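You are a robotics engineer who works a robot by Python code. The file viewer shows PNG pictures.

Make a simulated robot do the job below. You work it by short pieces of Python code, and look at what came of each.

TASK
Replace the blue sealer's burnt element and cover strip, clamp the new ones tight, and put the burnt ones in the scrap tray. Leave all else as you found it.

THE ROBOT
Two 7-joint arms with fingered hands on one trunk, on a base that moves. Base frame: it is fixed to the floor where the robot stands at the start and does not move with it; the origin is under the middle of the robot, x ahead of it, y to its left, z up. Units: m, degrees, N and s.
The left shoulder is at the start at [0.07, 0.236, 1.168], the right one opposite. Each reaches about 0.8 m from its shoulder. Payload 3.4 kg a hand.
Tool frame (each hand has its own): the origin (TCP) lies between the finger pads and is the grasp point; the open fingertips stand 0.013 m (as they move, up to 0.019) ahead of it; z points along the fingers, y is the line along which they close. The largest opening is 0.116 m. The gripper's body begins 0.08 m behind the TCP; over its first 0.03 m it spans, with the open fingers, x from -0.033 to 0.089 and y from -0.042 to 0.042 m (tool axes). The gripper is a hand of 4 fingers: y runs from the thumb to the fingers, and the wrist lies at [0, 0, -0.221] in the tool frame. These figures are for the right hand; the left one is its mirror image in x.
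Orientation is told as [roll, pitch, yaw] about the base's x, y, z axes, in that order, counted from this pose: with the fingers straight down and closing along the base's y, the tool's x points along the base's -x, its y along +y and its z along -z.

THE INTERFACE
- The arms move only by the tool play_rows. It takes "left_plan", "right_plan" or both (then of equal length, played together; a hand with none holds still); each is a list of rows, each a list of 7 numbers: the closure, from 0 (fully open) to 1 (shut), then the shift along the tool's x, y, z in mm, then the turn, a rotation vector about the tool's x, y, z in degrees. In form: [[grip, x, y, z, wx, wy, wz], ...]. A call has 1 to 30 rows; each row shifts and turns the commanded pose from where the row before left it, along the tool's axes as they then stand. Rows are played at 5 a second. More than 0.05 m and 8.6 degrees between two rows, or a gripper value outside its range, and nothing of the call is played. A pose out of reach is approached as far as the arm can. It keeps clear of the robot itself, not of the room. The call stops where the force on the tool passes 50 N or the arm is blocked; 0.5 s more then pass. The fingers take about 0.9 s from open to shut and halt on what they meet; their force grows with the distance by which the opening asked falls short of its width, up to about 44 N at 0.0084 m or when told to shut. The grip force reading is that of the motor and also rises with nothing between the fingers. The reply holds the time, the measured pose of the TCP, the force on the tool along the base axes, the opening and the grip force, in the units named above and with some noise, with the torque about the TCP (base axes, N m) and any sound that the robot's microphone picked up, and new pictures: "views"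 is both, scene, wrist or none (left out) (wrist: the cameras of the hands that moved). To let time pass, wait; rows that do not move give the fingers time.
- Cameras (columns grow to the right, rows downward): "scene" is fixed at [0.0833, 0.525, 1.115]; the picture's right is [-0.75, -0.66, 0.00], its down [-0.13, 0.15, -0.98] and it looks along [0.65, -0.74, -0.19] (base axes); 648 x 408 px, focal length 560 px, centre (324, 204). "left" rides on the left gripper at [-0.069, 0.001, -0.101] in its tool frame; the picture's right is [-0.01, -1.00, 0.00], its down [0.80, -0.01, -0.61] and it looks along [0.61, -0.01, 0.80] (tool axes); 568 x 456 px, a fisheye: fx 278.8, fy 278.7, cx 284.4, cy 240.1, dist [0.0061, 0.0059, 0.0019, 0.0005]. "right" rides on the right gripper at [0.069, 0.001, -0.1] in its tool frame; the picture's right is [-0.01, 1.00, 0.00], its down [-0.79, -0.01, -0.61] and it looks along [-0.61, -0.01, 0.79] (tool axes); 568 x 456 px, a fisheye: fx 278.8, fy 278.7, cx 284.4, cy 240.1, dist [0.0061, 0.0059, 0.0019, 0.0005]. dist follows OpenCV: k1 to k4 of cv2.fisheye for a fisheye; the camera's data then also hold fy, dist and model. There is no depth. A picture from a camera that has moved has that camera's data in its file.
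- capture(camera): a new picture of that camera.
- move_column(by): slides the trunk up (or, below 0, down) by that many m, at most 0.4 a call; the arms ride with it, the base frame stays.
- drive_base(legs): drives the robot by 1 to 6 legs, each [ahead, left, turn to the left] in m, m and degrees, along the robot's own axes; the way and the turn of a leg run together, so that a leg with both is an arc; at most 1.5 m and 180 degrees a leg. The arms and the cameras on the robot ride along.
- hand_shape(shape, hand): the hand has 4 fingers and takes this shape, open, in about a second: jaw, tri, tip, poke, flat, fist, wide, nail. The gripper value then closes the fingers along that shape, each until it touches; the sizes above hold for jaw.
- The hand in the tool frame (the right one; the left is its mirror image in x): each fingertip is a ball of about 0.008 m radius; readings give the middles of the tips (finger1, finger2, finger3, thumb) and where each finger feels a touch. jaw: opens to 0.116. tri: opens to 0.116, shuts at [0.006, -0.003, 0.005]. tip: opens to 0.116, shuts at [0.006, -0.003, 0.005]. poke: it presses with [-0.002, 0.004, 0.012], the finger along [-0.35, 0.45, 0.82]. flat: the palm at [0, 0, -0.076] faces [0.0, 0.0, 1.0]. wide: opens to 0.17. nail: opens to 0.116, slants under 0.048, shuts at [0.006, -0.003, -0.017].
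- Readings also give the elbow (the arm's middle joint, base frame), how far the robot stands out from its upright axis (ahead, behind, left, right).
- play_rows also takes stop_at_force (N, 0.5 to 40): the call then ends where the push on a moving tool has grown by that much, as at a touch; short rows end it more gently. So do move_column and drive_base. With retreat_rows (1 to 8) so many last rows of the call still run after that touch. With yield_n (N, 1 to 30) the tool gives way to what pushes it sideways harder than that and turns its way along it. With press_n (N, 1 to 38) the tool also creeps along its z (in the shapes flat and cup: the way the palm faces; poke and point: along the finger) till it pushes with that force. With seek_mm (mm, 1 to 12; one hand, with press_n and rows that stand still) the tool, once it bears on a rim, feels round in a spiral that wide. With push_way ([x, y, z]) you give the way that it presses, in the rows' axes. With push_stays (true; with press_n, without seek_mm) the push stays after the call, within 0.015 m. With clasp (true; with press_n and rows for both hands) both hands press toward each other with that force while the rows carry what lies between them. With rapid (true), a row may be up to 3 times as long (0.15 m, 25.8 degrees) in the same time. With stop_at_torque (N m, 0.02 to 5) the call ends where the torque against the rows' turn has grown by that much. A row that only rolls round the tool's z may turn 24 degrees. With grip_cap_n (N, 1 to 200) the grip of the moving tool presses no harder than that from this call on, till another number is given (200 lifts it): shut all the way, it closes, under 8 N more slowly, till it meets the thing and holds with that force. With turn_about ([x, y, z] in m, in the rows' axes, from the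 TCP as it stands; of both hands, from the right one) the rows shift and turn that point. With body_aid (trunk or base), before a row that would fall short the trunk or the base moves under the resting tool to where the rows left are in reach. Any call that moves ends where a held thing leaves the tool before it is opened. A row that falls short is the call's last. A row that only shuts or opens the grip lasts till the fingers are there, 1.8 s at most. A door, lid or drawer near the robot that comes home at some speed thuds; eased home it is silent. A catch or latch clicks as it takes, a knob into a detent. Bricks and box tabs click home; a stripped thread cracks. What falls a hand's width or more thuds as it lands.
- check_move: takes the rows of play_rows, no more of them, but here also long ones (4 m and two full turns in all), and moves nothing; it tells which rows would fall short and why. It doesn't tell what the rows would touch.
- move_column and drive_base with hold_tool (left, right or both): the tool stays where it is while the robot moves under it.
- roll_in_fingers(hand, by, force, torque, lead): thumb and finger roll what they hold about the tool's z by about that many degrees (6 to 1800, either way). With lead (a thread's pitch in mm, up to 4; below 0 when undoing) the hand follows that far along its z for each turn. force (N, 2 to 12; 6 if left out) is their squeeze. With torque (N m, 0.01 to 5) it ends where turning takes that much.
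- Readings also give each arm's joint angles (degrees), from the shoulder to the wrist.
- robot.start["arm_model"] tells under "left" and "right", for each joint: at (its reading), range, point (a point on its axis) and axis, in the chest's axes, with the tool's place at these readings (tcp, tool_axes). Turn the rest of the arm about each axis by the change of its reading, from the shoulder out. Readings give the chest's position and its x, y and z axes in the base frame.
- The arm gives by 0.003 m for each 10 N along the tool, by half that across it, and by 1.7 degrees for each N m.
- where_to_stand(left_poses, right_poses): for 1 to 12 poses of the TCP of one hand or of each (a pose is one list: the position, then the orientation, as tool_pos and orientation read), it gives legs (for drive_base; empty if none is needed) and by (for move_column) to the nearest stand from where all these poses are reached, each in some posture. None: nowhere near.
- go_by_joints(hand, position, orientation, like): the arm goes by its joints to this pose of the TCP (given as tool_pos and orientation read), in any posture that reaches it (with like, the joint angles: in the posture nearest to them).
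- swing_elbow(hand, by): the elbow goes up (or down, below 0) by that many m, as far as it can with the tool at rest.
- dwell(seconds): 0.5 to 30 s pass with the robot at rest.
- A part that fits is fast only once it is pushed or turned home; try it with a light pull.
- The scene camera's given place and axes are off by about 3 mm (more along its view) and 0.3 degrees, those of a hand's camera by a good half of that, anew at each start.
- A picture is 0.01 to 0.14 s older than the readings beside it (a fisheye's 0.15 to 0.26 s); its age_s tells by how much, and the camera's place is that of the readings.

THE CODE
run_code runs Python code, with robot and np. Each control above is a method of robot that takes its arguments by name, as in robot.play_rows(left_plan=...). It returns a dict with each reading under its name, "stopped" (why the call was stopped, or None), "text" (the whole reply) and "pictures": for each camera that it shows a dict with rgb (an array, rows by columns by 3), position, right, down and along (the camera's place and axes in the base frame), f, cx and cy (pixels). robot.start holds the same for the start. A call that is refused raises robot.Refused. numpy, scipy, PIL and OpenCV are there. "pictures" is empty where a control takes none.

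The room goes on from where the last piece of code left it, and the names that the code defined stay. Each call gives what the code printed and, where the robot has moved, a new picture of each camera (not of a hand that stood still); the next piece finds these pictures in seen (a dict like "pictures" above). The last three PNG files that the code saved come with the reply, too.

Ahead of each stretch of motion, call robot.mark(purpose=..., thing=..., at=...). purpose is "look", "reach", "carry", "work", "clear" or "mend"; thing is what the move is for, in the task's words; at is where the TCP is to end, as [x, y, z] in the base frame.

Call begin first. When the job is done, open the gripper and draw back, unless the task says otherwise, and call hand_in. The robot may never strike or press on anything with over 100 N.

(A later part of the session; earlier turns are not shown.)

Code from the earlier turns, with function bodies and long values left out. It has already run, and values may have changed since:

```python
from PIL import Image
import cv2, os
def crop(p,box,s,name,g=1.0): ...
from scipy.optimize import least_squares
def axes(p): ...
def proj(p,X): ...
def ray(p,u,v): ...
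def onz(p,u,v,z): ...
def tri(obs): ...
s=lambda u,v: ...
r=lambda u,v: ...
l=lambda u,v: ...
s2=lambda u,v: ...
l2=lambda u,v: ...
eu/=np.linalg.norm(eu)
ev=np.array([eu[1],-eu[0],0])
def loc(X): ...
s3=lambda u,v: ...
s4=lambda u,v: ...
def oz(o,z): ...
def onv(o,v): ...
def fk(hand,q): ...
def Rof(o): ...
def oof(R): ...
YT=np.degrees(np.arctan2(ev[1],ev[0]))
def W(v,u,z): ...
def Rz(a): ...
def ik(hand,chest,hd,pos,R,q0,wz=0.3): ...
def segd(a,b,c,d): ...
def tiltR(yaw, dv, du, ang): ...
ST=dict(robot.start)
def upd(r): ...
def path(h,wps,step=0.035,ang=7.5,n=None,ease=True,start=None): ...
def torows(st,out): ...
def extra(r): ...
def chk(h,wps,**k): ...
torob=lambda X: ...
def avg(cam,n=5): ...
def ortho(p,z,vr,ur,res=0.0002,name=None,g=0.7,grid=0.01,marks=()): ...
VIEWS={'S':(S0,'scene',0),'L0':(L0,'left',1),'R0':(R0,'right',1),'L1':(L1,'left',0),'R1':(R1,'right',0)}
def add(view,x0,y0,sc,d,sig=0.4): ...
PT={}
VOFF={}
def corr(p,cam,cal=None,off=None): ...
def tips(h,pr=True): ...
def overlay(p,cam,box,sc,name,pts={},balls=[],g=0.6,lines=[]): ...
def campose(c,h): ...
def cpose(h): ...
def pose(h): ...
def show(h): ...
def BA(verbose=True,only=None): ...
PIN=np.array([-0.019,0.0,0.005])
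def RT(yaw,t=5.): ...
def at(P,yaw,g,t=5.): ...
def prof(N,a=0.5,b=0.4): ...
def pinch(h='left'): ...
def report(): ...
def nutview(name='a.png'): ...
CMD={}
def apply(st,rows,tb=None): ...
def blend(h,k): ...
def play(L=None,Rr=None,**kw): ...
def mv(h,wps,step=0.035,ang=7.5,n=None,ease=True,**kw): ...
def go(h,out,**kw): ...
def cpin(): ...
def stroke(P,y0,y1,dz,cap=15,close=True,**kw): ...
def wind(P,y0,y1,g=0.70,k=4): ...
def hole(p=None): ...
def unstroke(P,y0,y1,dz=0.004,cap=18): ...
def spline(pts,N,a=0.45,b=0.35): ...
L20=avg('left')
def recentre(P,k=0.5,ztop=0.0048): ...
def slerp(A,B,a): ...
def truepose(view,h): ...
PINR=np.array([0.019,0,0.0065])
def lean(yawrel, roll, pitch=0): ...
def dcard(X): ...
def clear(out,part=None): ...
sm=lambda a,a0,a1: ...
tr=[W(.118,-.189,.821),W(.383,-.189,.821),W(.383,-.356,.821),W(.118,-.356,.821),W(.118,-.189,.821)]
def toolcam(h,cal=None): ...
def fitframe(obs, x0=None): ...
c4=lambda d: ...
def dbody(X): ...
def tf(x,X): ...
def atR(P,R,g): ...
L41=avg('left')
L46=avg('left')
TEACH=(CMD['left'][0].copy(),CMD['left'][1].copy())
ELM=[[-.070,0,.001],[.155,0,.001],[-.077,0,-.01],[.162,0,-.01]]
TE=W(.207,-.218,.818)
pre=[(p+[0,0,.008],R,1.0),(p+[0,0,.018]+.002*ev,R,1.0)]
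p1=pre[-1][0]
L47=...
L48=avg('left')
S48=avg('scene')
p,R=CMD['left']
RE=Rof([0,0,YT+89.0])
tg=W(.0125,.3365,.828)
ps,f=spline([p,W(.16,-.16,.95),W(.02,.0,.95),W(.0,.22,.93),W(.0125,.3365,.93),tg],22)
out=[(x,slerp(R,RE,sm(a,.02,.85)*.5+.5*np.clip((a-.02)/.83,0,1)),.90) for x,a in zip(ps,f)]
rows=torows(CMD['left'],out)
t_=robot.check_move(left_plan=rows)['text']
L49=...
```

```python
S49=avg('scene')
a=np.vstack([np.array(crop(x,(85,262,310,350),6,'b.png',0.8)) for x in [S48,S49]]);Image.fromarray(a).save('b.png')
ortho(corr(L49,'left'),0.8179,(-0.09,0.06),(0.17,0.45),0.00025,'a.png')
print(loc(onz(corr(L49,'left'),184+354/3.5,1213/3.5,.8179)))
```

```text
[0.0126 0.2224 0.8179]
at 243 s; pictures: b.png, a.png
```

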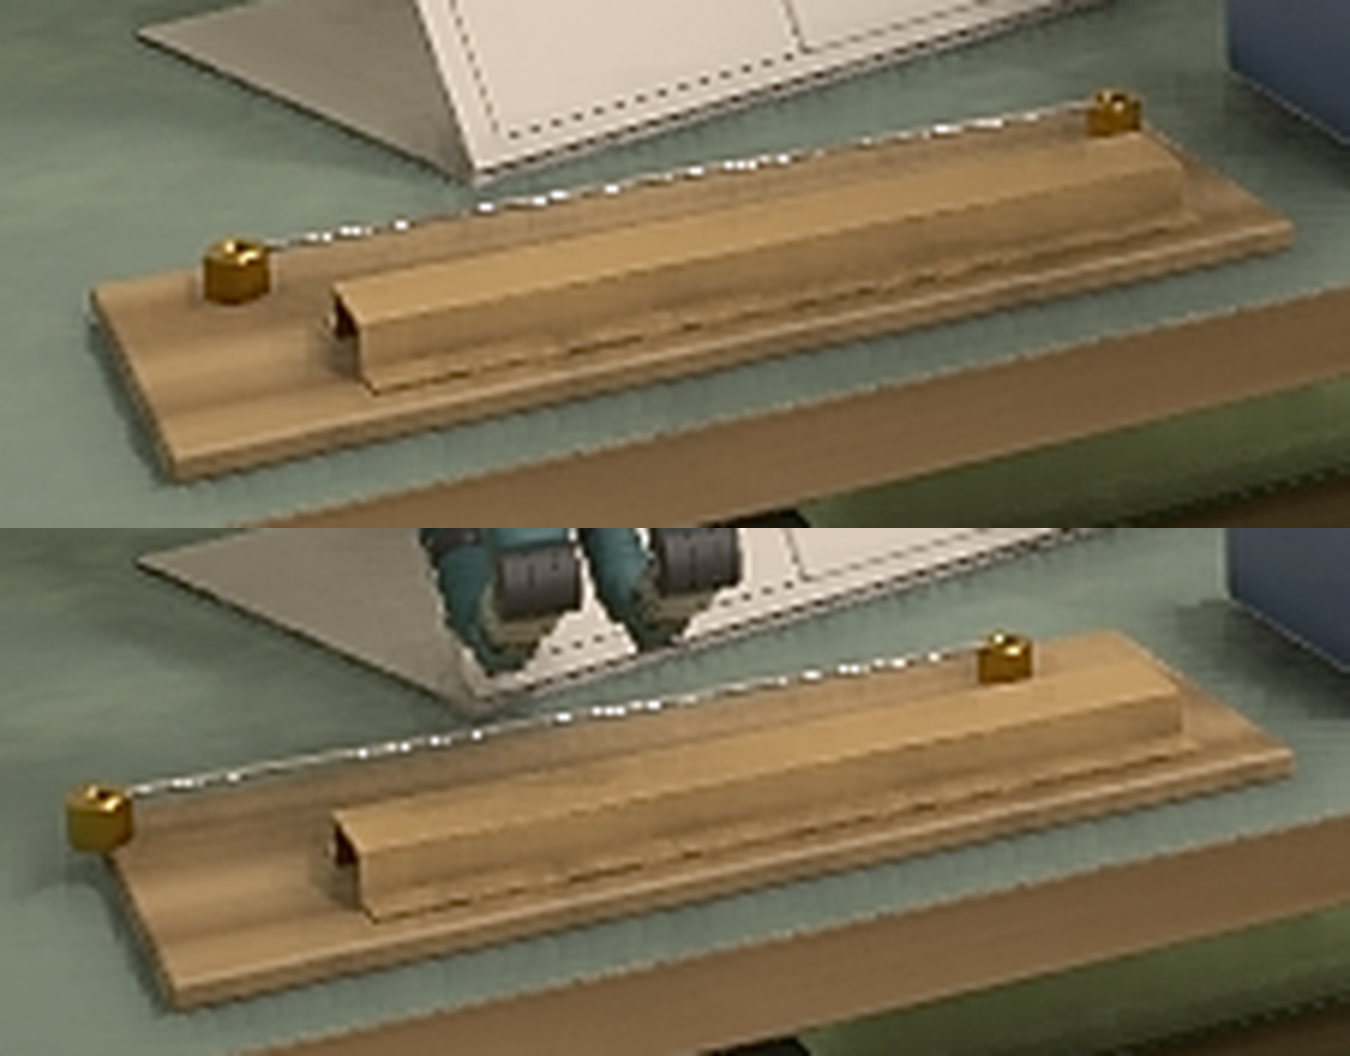

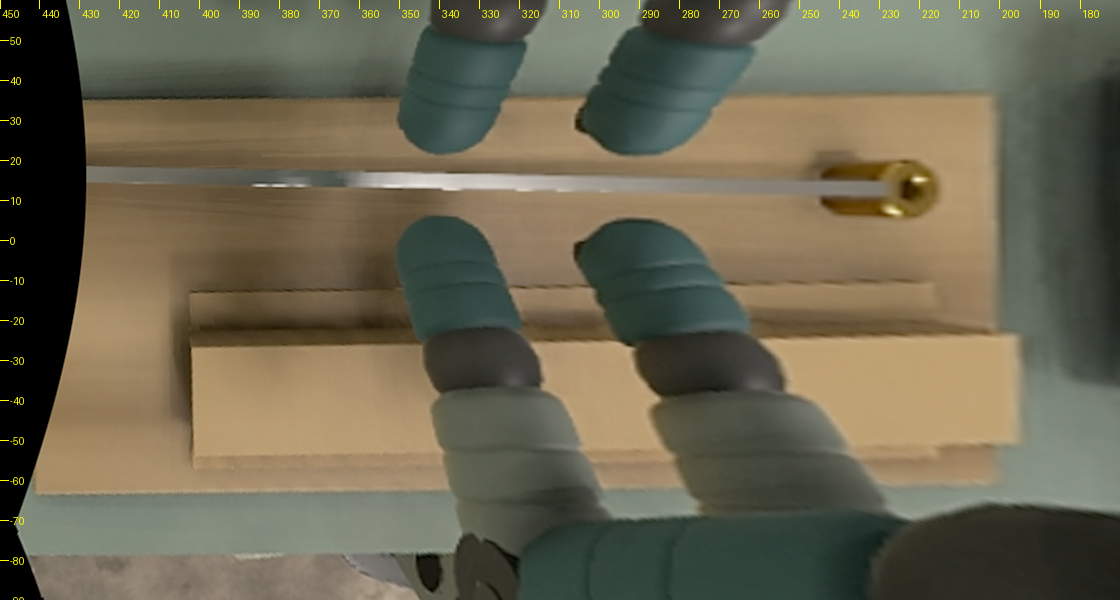

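```python
p,R=CMD['left'];RE=Rof([0,0,YT+88.9]);tg=W(.0148,.368,.817)
robot.mark(purpose='reach',thing="the new element",at=W(.015,.368,.807).tolist())
mv('left',[(tg,RE,.92)],step=0.012)
L50=avg('left');VIEWS['L50']=(L50,'left',0);S50=avg('scene');t,w=tips('left')
a=np.vstack([np.hstack([np.array(crop(x,b,8,'b.png',0.6)) for b in [(245,0,325,80),(245,310,325,390)]]) for x in [L46,L50]]);Image.fromarray(a).save('b.png')
overlay(L50,'left',(214,170,354,310),8,'a.png',{},w,g=0.6)
```

```text
left loc [ 14.1 369.9 816.6] rd [ 15.3 368.1 816.6] ori [ 0.29  0.22 69.28] F [-0.5, 0.1, 0.5] T [-0.02, 0.01, 0.03] gap 0.0091 gf 0.0 elb [-0.24  0.41  1.2 ] q [35.3, 104.3, -68.9, 103.3, -84.7, 55.8, 13.8]
   meas-cmd [-0.7  1.9 -0.4]
  > left joints allow a turn about the tool's z of: [180.0, -150.0]
tips tool [[-19.5, 11.6, -18.0], [18.7, 12.4, -17.7], [19.0, -12.2, -18.1], [-18.9, -13.2, -16.8]] 
 loc [[2.9, 389.6, 834.6], [1.5, 351.5, 834.5], [26.1, 350.8, 834.7], [27.7, 388.6, 833.3]]
at 244 s; pictures: scene, left, b.png, a.png
```

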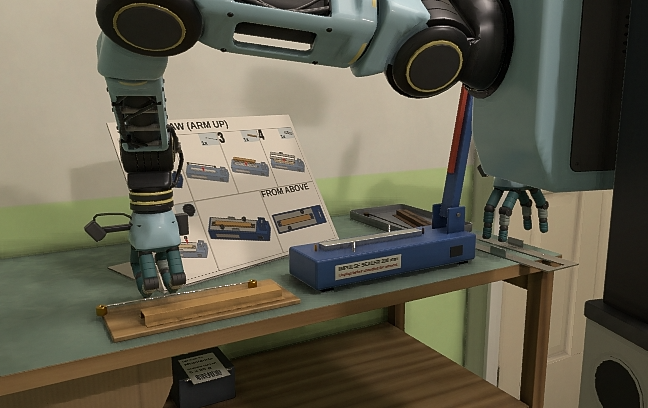

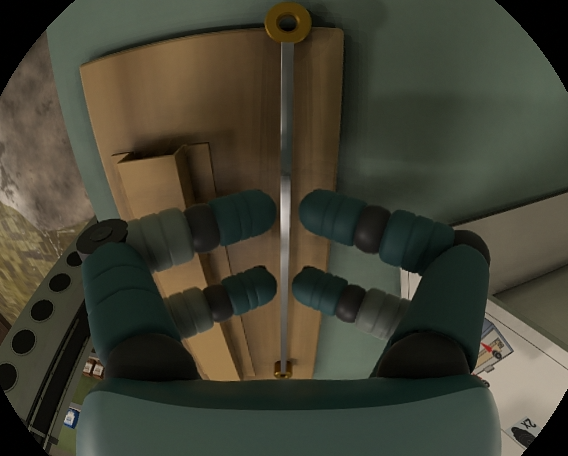

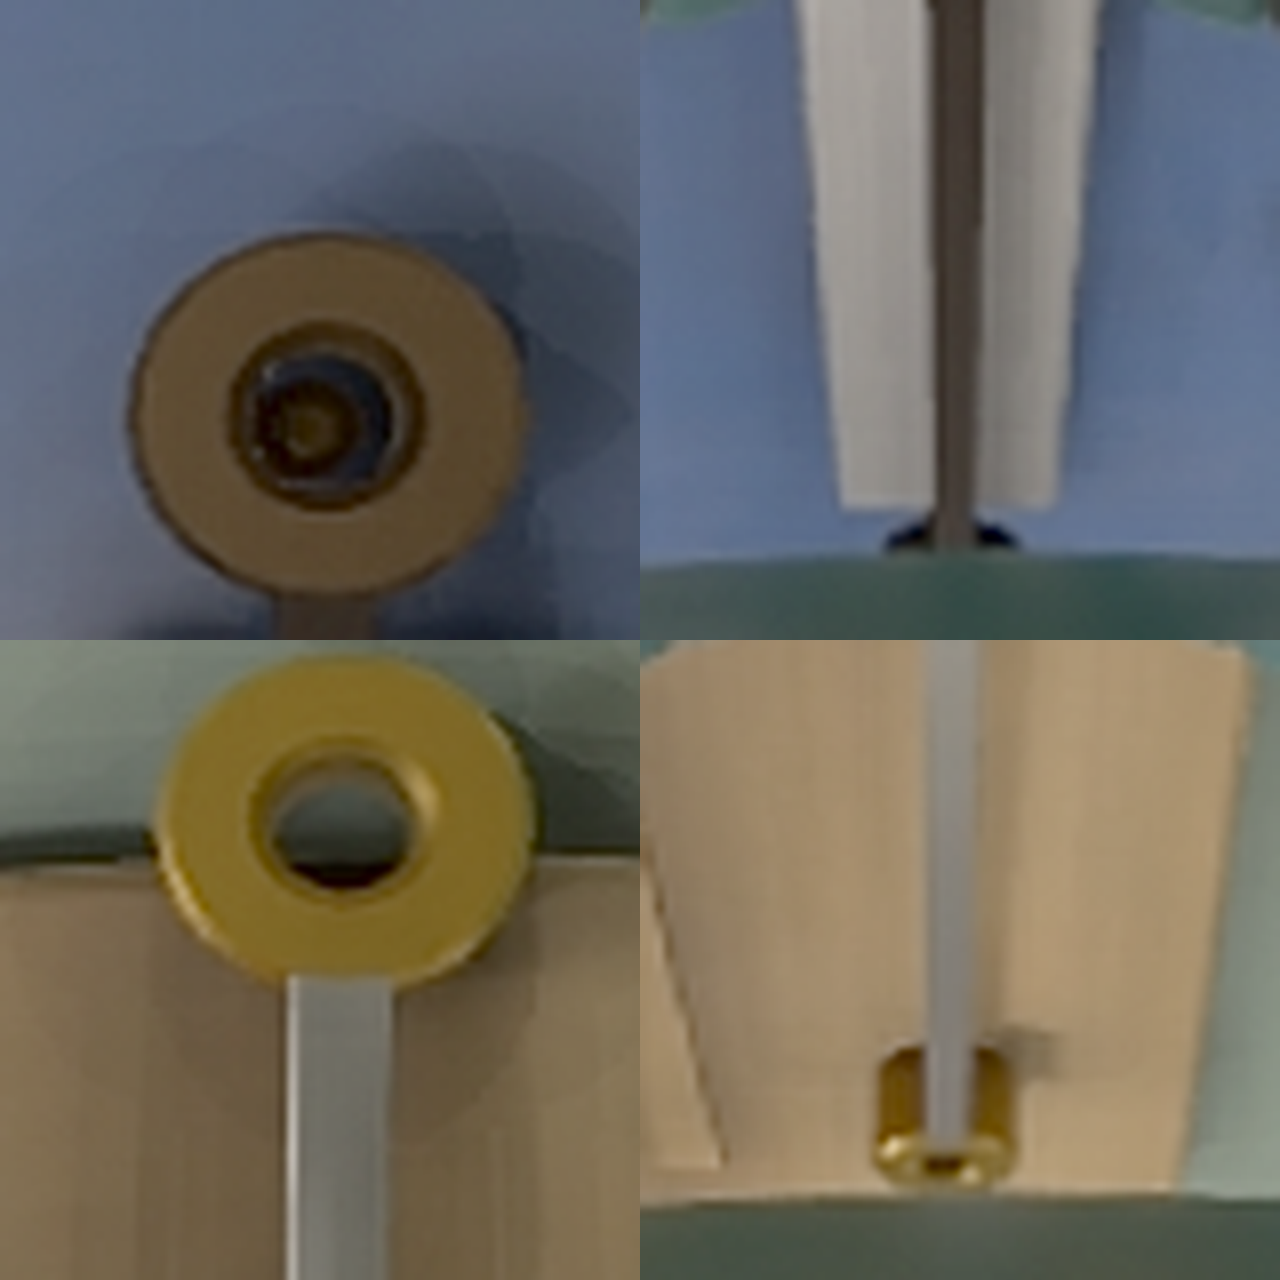

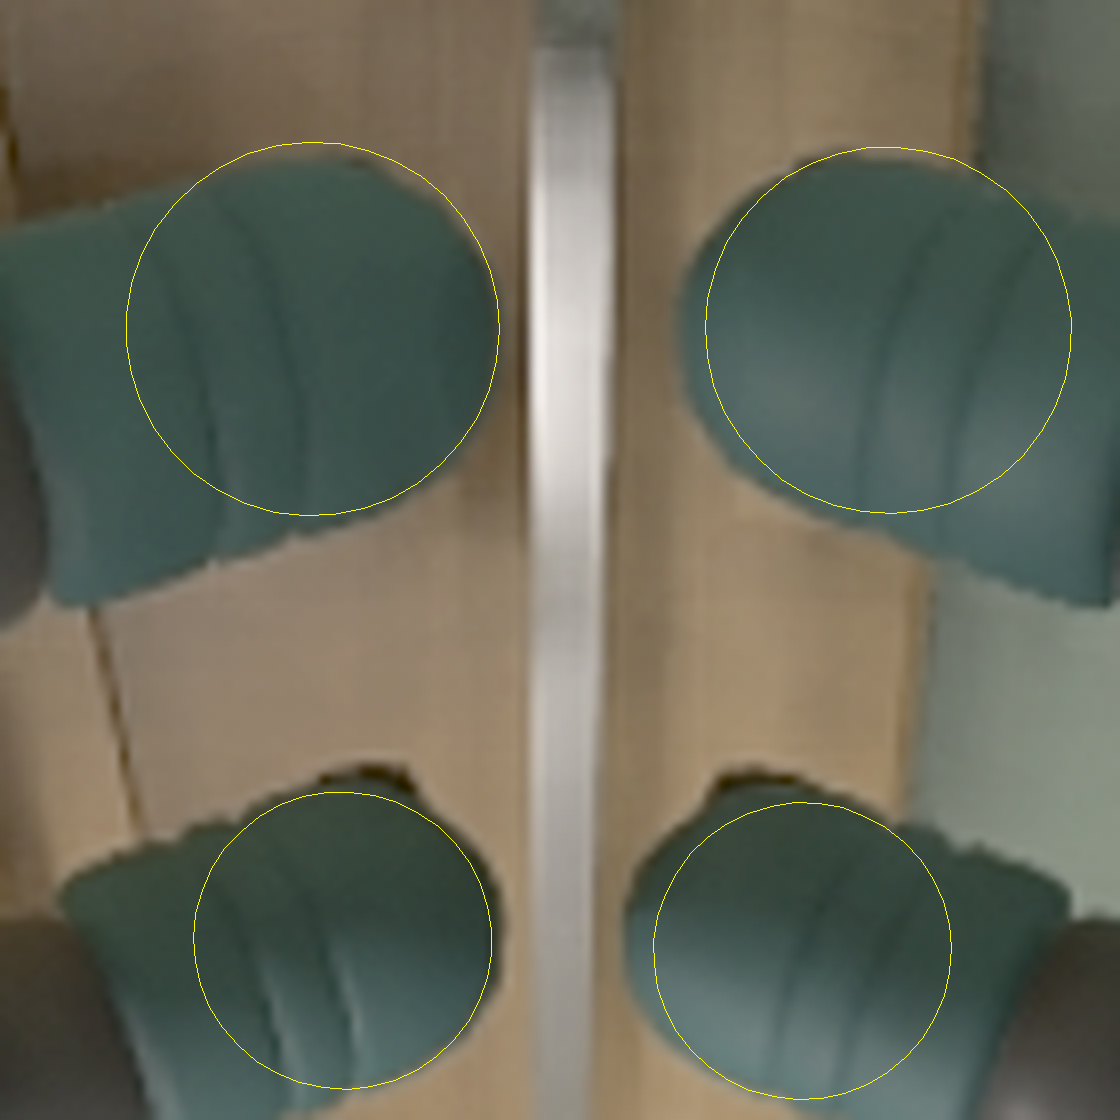

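```python
TL=toolcam('left')
def circfit(p,c0,r0,sign=1):
    g=cv2.GaussianBlur(p['rgb'].astype(np.float32),(0,0),0.6);pts=[]
    for a in np.radians(np.arange(0,360,6)):
        if abs(a-np.pi/2)<0.45: continue
        rr=np.arange(r0-6,r0+4,0.1);x=c0[0]+rr*np.cos(a)-.5;y=c0[1]+rr*np.sin(a)*0.92-.5
        if y.min()<0.5: continue
        v=cv2.remap(g,x[None].astype(np.float32),y[None].astype(np.float32),cv2.INTER_LINEAR)[0]
        s=(v[:,0]-v[:,2])/(v.sum(1)+10);d=-np.gradient(cv2.GaussianBlur(s[None],(0,0),4)[0]);i=d.argmax();pts.append((x[i]+.5,y[i]+.5))
    return np.array(pts)
def circ_on(cam,pts,z):
    X=np.array([onz(cam,u,v,z) for u,v in pts])[:,:2]
    s_=least_squares(lambda x:1000*(np.linalg.norm(X-x[:2],axis=1)-x[2]),[*X.mean(0),.007],loss='soft_l1',f_scale=.1);return s_.x
for nm_,p_,c_,r_0 in [('old',L46,(285.9,51.8),24.5),('old tray',L47,(285.9,52.3),24.5),('new',L50,(288.2,22.5),24)]:
    x=circ_on(TL,circfit(p_,c_,r_0),-0.010);print(nm_,(1000*x).round(2),'cam z',TL['position'][2])
x=circ_on(corr(L41,'left'),circfit(L41,(284.8,32.8+20),15.5),0.8667);print('old on post, L41',x[2]*1000)
x=circ_on(corr(L20,'left',None,VOFF['L20']),circfit(L20,(223,36.3),17.5),0.867);print('old on post, L20',x[2]*1000)
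q=corr(L50,'left')
for z in [.816,.818,.820,.822]:
    a,b=onz(q,288.25,22.5,z),onz(q,283.0,375.3,z);print(z,(1000*loc(a)).round(1),(1000*loc(b)).round(1),1000*np.linalg.norm(a-b))
```

```text
old [-70.72   0.72   7.3 ] cam z -0.09906266057132135
old tray [-70.7    0.89   7.28] cam z -0.09906266057132135
new [-79.86   0.05   6.94] cam z -0.09906266057132135
old on post, L41 7.359117094961856
old on post, L20 7.443639968210317
0.816 [ 15.3 451.3 816. ] [ 11.  223.2 816. ] 228.12220666994594
0.818 [ 15.3 451.  818. ] [ 11.1 227.5 818. ] 223.53419018003405
0.82 [ 15.3 450.8 820. ] [ 11.1 231.9 820. ] 218.94617369012218
0.822 [ 15.2 450.5 822. ] [ 11.2 236.2 822. ] 214.3581572002102
at 244 s; pictures: none, as the robot has not moved
```

```python
overlay(L50,'left',(100,130,230,200),10,'a.png',PT)
crop(L49,(105,60,235,130),10,'b.png',0.6)
VIEWS['S49']=(S49,'scene',0)
a=np.vstack([np.array(crop(S50,b,20,'c.png',0.8)) for b in [(85,295,145,325),(225,268,285,298)]]);Image.fromarray(a).save('c.png')
```

```text
at 244 s; pictures: a.png, b.png, c.png
```

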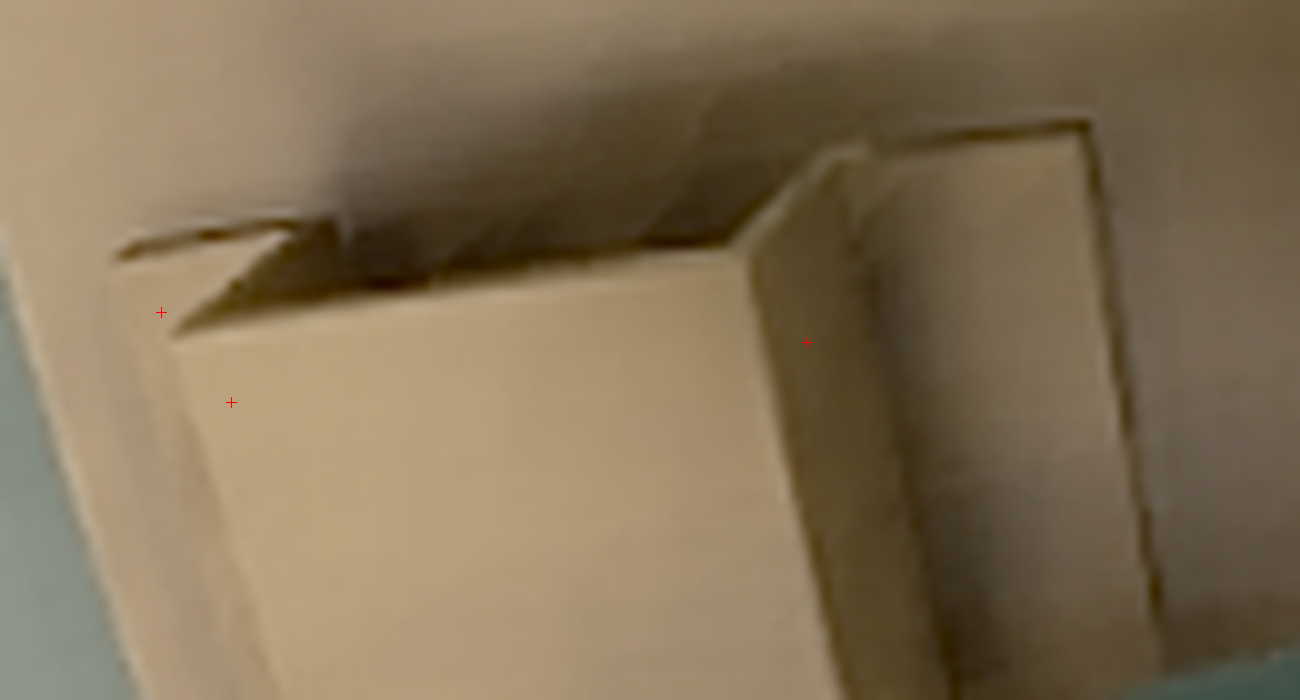

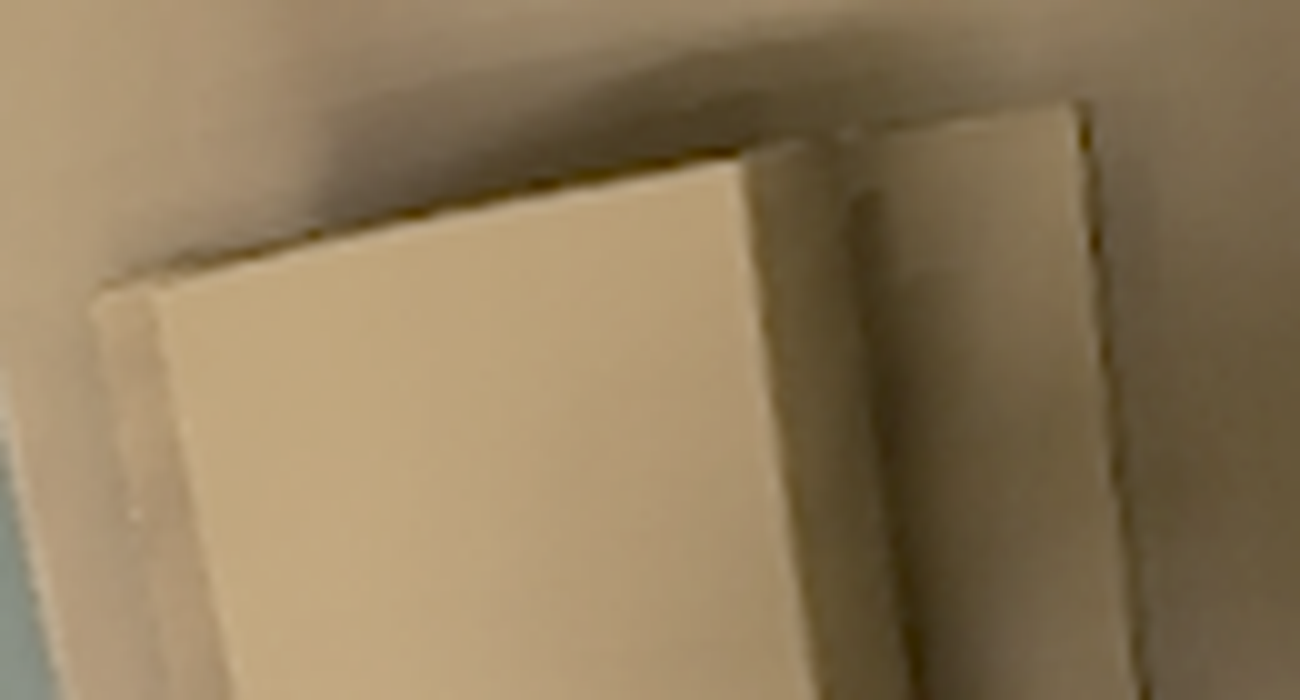

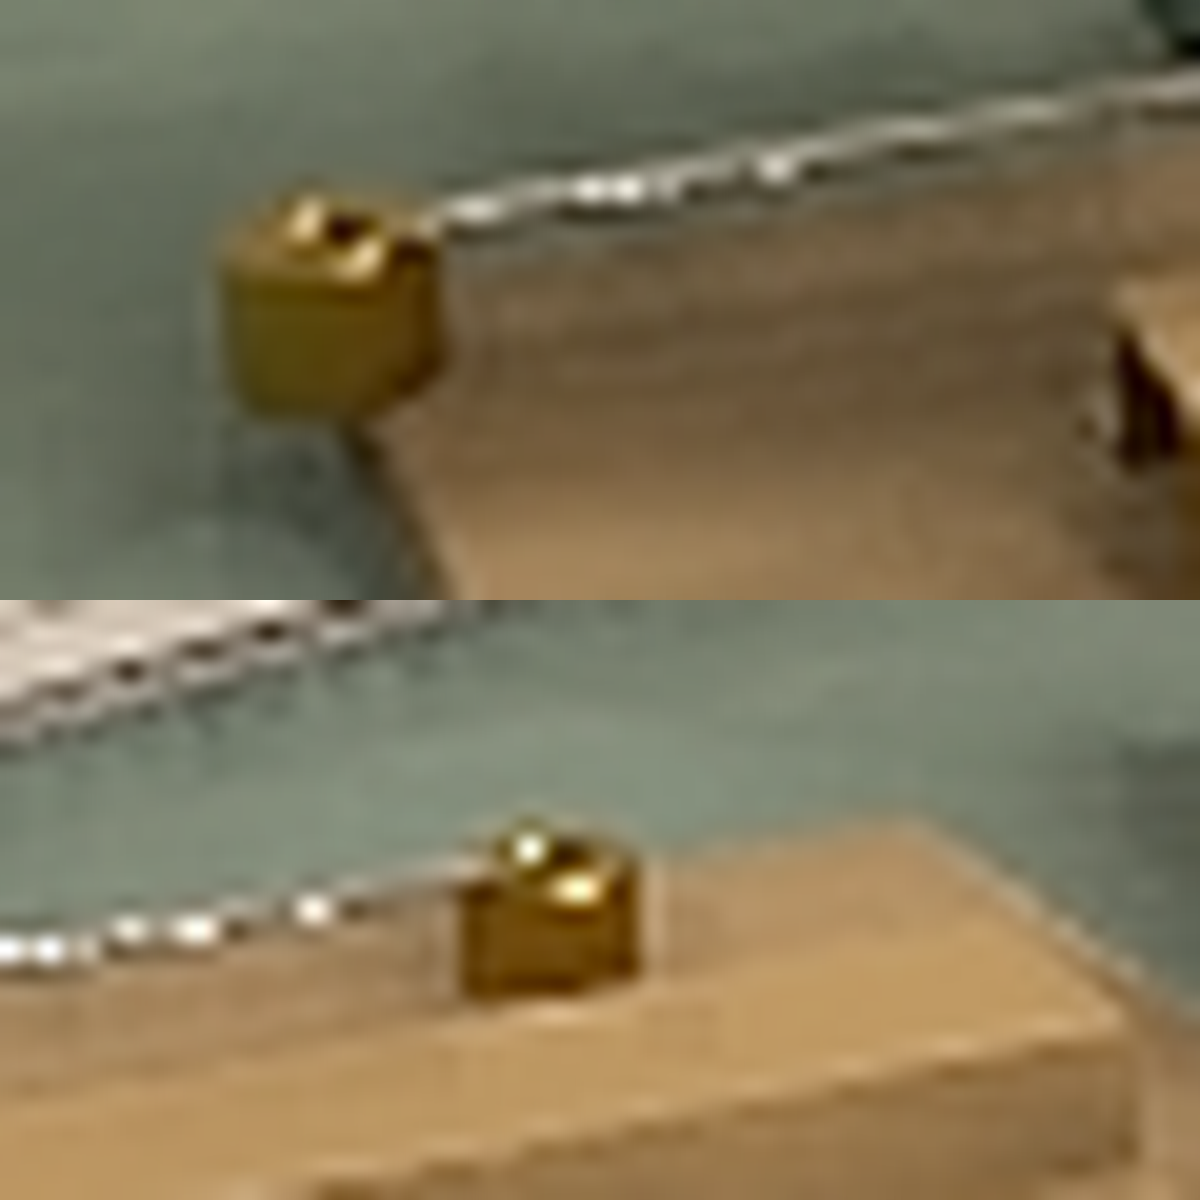

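```python
import inspect
print(PIN,PINR,TEACH)
pl=avg('left',4); ps=avg('scene',3)
Image.fromarray(pl['rgb'].astype('uint8')).resize((1136,912),Image.BICUBIC).save('a.png')
Image.fromarray(ps['rgb'].astype('uint8')).resize((1296,816),Image.BICUBIC).save('b.png')
```

```text
[-0.019  0.     0.005] [0.019  0.     0.0065] (array([ 0.656 , -0.2013,  0.8649]), array([[-0.3399, -0.9405, -0.0005],
       [-0.9404,  0.3399, -0.0014],
       [ 0.0015, -0.    , -1.    ]]))
at 244 s; pictures: a.png, b.png
```

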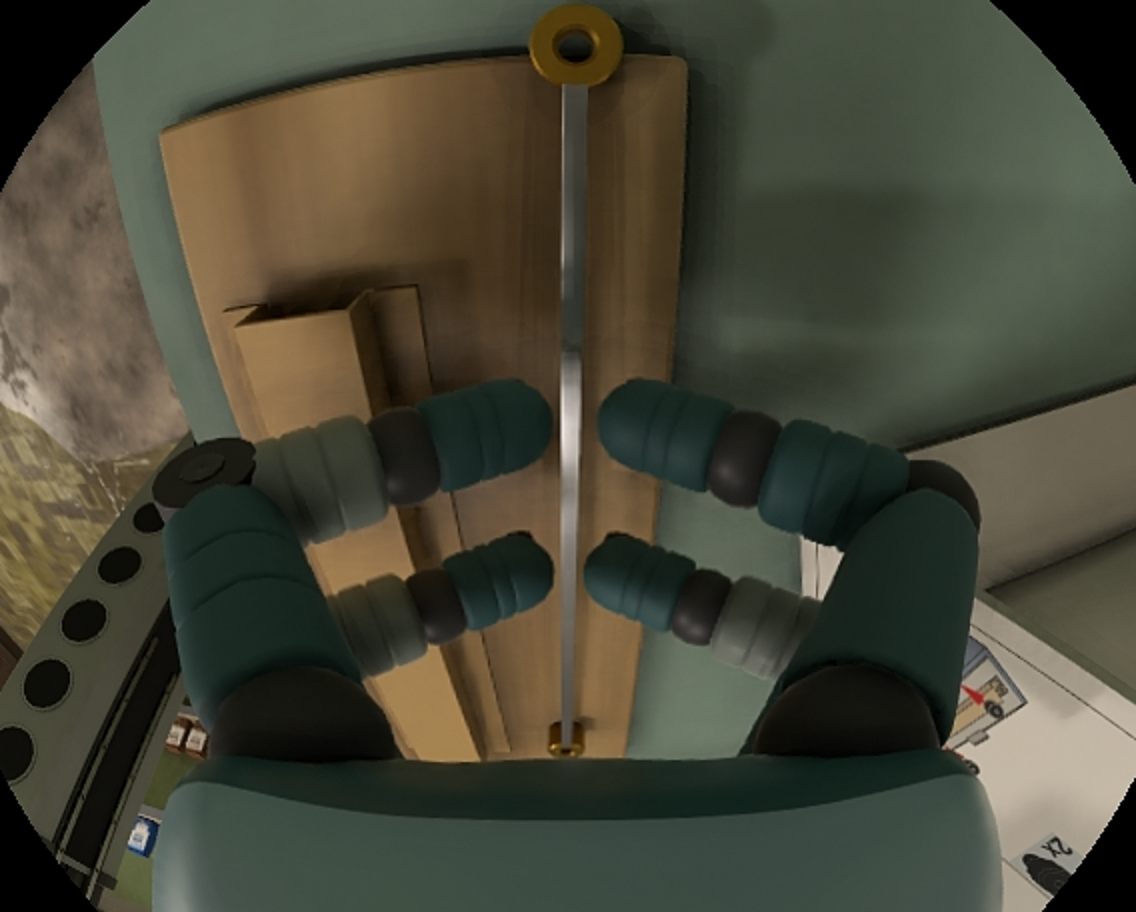

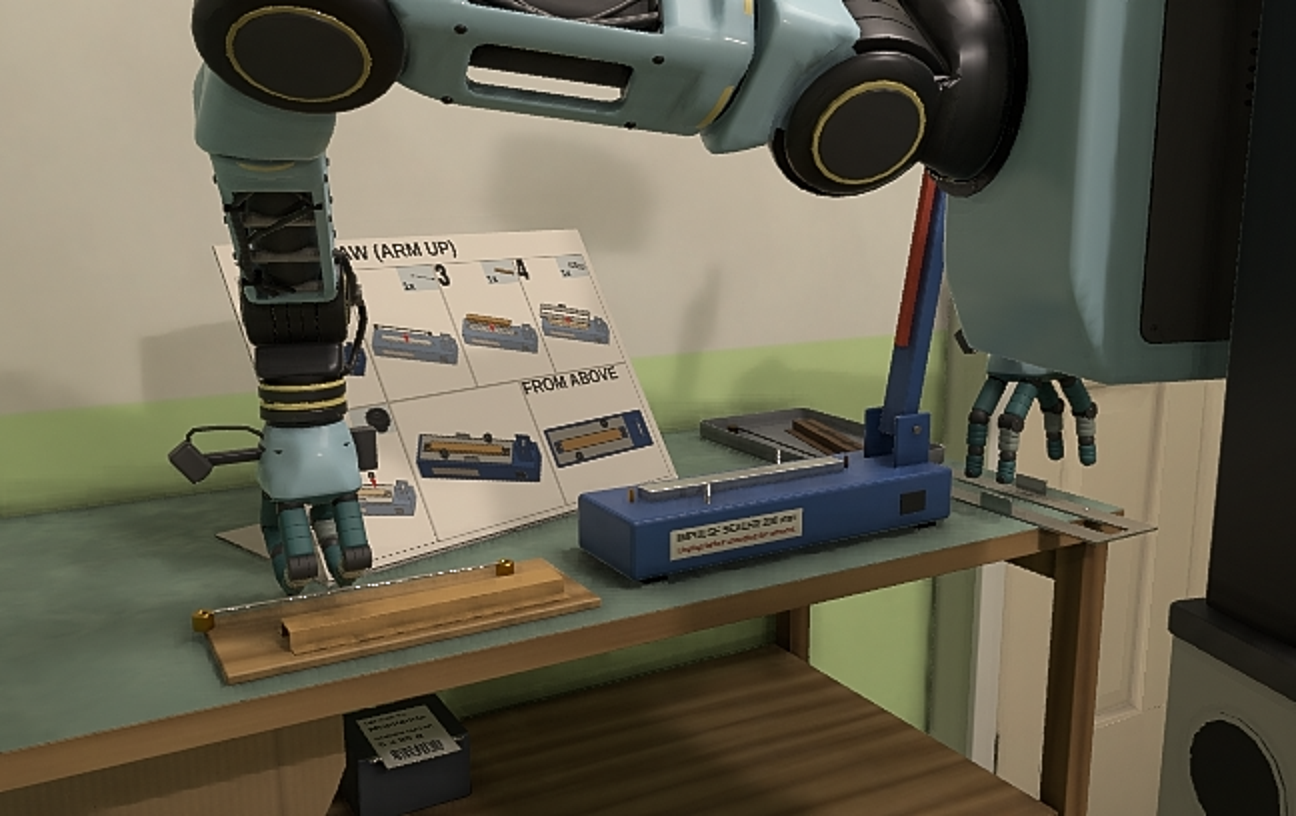

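```python
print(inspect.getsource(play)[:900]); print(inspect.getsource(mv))
p0,R0_=CMD['left']
tg=p0+np.array([0,0,-0.009])
robot.mark(purpose="reach",thing="new element",at=[float(x) for x in tg])
out=[(p0+(tg-p0)*a,R0_,0.92) for a in prof(3,0.8,0.6)]
r=go('left',out,stop_at_force=4)
tips('left')
L51=avg('left',4); S51=avg('scene',3)
Image.fromarray(L51['rgb']).resize((1136,912),Image.BICUBIC).save('a.png')
crop(S51,(80,250,320,350),5,'b.png',0.8)
```

```text
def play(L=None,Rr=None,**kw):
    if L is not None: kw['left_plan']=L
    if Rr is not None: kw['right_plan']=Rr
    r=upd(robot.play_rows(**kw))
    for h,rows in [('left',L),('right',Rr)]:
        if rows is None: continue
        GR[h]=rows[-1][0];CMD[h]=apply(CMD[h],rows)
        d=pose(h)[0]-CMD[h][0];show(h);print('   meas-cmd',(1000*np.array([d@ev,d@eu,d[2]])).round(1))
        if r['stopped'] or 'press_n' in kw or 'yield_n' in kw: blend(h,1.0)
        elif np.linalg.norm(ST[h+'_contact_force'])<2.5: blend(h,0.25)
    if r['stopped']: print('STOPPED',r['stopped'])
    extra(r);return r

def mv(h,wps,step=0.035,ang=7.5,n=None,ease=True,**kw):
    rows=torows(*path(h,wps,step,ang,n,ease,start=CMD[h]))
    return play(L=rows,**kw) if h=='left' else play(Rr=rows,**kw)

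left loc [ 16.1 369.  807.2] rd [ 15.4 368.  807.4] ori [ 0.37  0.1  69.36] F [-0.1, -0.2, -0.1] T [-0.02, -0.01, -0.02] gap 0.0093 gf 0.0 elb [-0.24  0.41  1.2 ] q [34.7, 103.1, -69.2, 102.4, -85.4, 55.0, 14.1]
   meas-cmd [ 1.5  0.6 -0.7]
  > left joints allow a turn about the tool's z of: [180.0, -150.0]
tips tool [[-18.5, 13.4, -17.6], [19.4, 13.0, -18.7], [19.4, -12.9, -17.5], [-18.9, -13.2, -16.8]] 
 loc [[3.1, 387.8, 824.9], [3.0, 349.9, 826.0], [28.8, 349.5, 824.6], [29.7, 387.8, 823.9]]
at 245 s; pictures: scene, left, a.png, b.png
```

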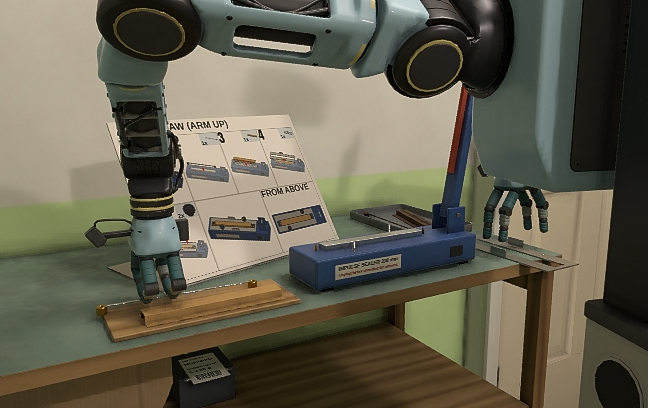

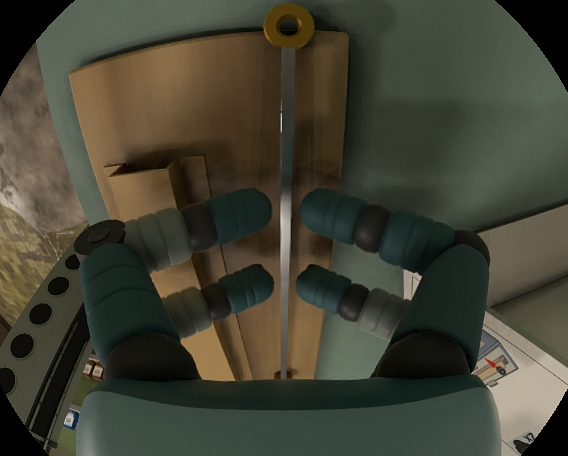

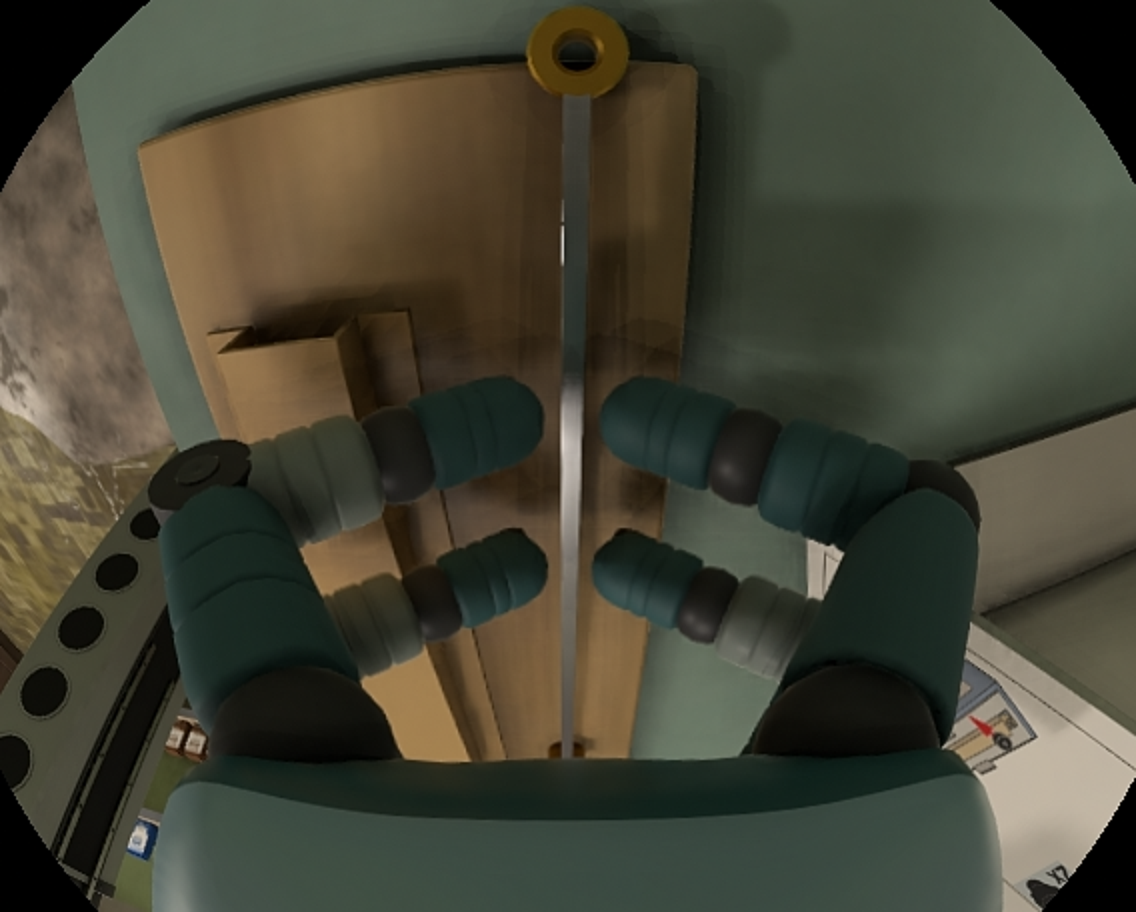

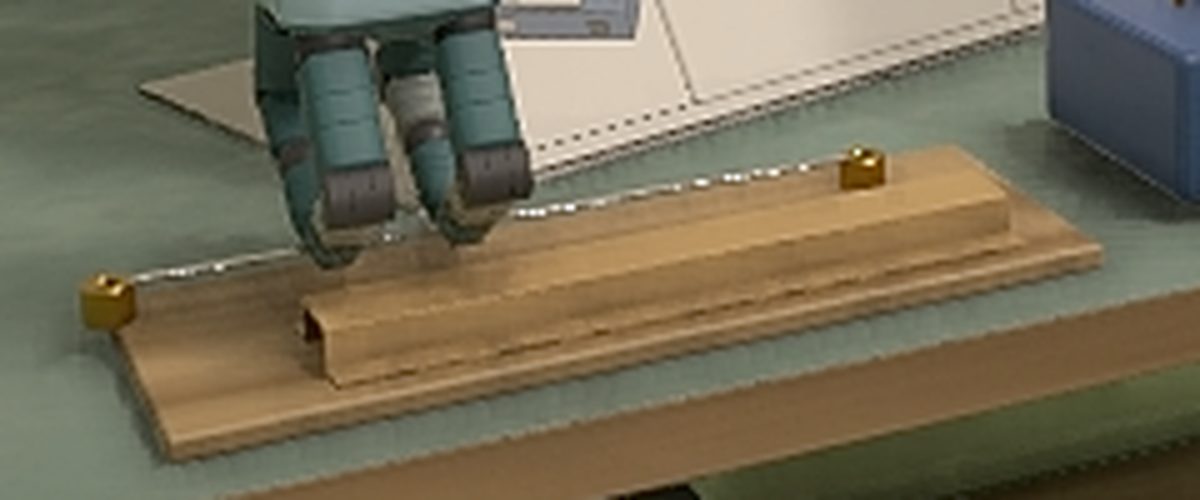

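```python
for nm_,p_,c_,r_ in [('L46',L46,(285.9,51.8),25),('L50',L50,(288.2,22.5),23),('L51',L51,(288.8,26),25)]:
    pts=circfit(p_,c_,r_)
    for z in [-0.012,-0.009,-0.005,0.0]:
        x=circ_on(TL,pts,z);print(nm_,z,(1000*x).round(2))
a=crop(L46,(225,10,345,300),4,'a.png',0.7);b=crop(L51,(225,0,345,290),4,'b.png',0.7)
im=Image.new('RGB',(a.width*2,a.height));im.paste(a,(0,0));im.paste(b,(a.width,0));im.save('a.png')
os.remove('b.png')
```

```text
L46 -0.012 [-70.68   0.74   7.14]
L46 -0.009 [-70.74   0.72   7.38]
L46 -0.005 [-70.82   0.68   7.71]
L46 0.0 [-70.92   0.63   8.12]
L50 -0.012 [-79.59   0.09   6.78]
L50 -0.009 [-79.96   0.04   7.02]
L50 -0.005 [-80.44  -0.03   7.33]
L50 0.0 [-81.05  -0.12   7.72]
L51 -0.012 [-78.56  -0.2    7.37]
L51 -0.009 [-78.89  -0.26   7.63]
L51 -0.005 [-79.33  -0.35   7.97]
L51 0.0 [-79.88  -0.45   8.39]
at 245 s; pictures: a.png
```

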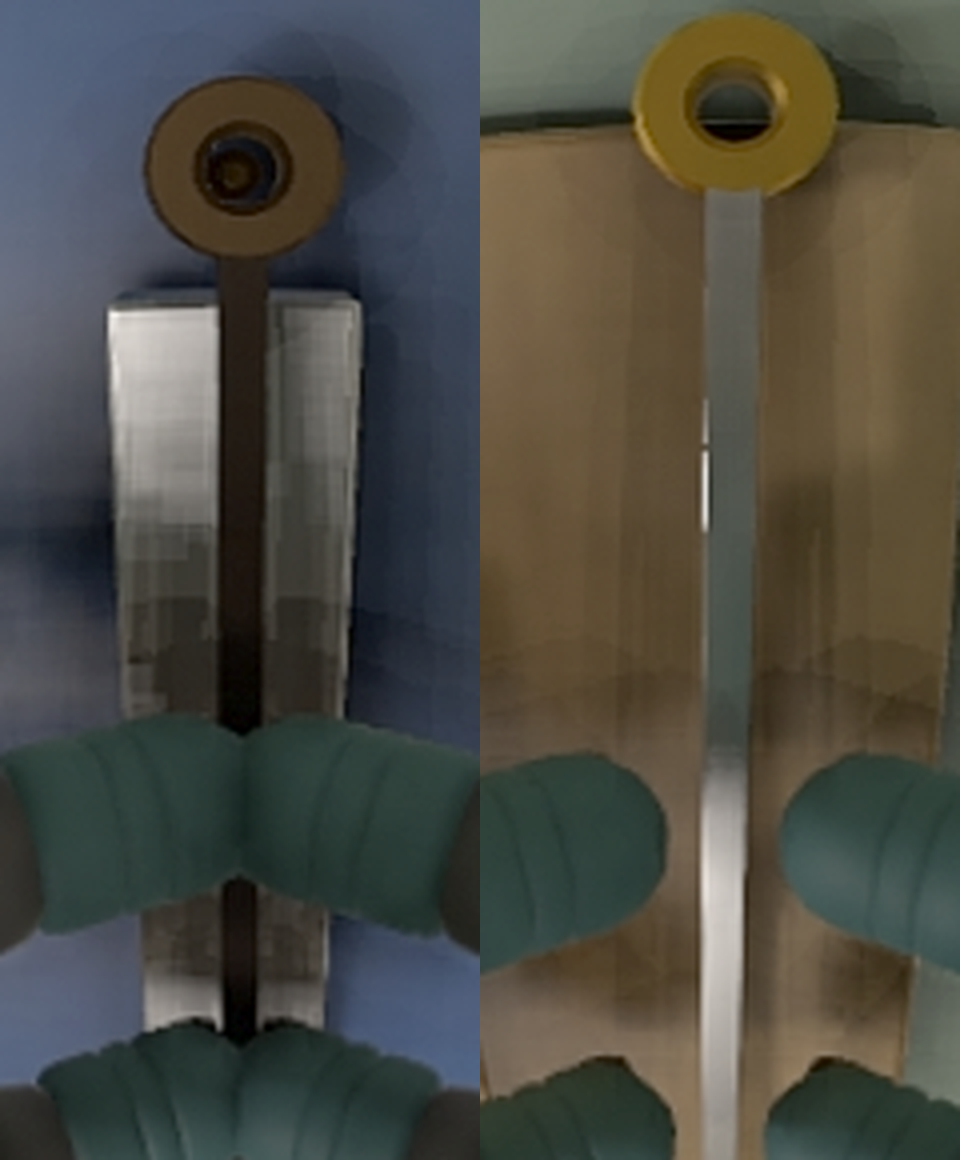

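```python
p0,R0_=CMD['left']
robot.mark(purpose="reach",thing="new element",at=[float(x) for x in p0])
r=go('left',[(p0,R0_,1.0)]*3,grip_cap_n=15)
tips('left');print({k:v for k,v in ST.items() if 'touch' in k})
L52=avg('left',4); S52=avg('scene',3)
pts=circfit(L52,(288.8,26),25)
for z in [-0.012,-0.009]: print((1000*circ_on(TL,pts,z)).round(2))
Image.fromarray(L52['rgb']).resize((1136,912),Image.BICUBIC).save('a.png')
crop(S52,(80,250,320,350),5,'b.png',0.8)
```

```text
left loc [ 14.6 368.5 808.6] rd [ 15.6 367.9 807.9] ori [ 0.22  0.12 69.15] F [0.0, -0.4, 2.0] T [-0.01, 0.04, -0.01] gap 0.0002 gf 9.9 elb [-0.24  0.41  1.2 ] q [34.7, 103.2, -69.2, 102.4, -85.5, 55.1, 14.2]
   meas-cmd [-0.4 -0.1  0.9]
  > left_touch: [[-0.019, 0.0023, -0.0123], [0.0182, 0.0021, -0.0112], [0.0184, -0.0019, -0.011], [-0.0193, -0.0024, -0.0116]]
  > left joints allow a turn about the tool's z of: [180.0, -150.0]
tips tool [[-19.4, 5.5, -18.2], [19.6, 6.1, -18.1], [18.5, -5.4, -17.7], [-18.5, -5.8, -17.8]] 
 loc [[9.6, 388.0, 826.8], [8.2, 349.0, 826.8], [19.7, 349.9, 826.3], [20.8, 386.9, 826.4]]
{'left_touch': [[-0.019, 0.0023, -0.0123], [0.0182, 0.0021, -0.0112], [0.0184, -0.0019, -0.011], [-0.0193, -0.0024, -0.0116]], 'right_touch': [[0.0185, 0.045, 0.0035], None, None, [0.0179, -0.041, 0.0039]]}
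[-78.93   0.13   7.41]
[-79.28   0.08   7.67]
at 247 s; pictures: scene, left, a.png, b.png
```

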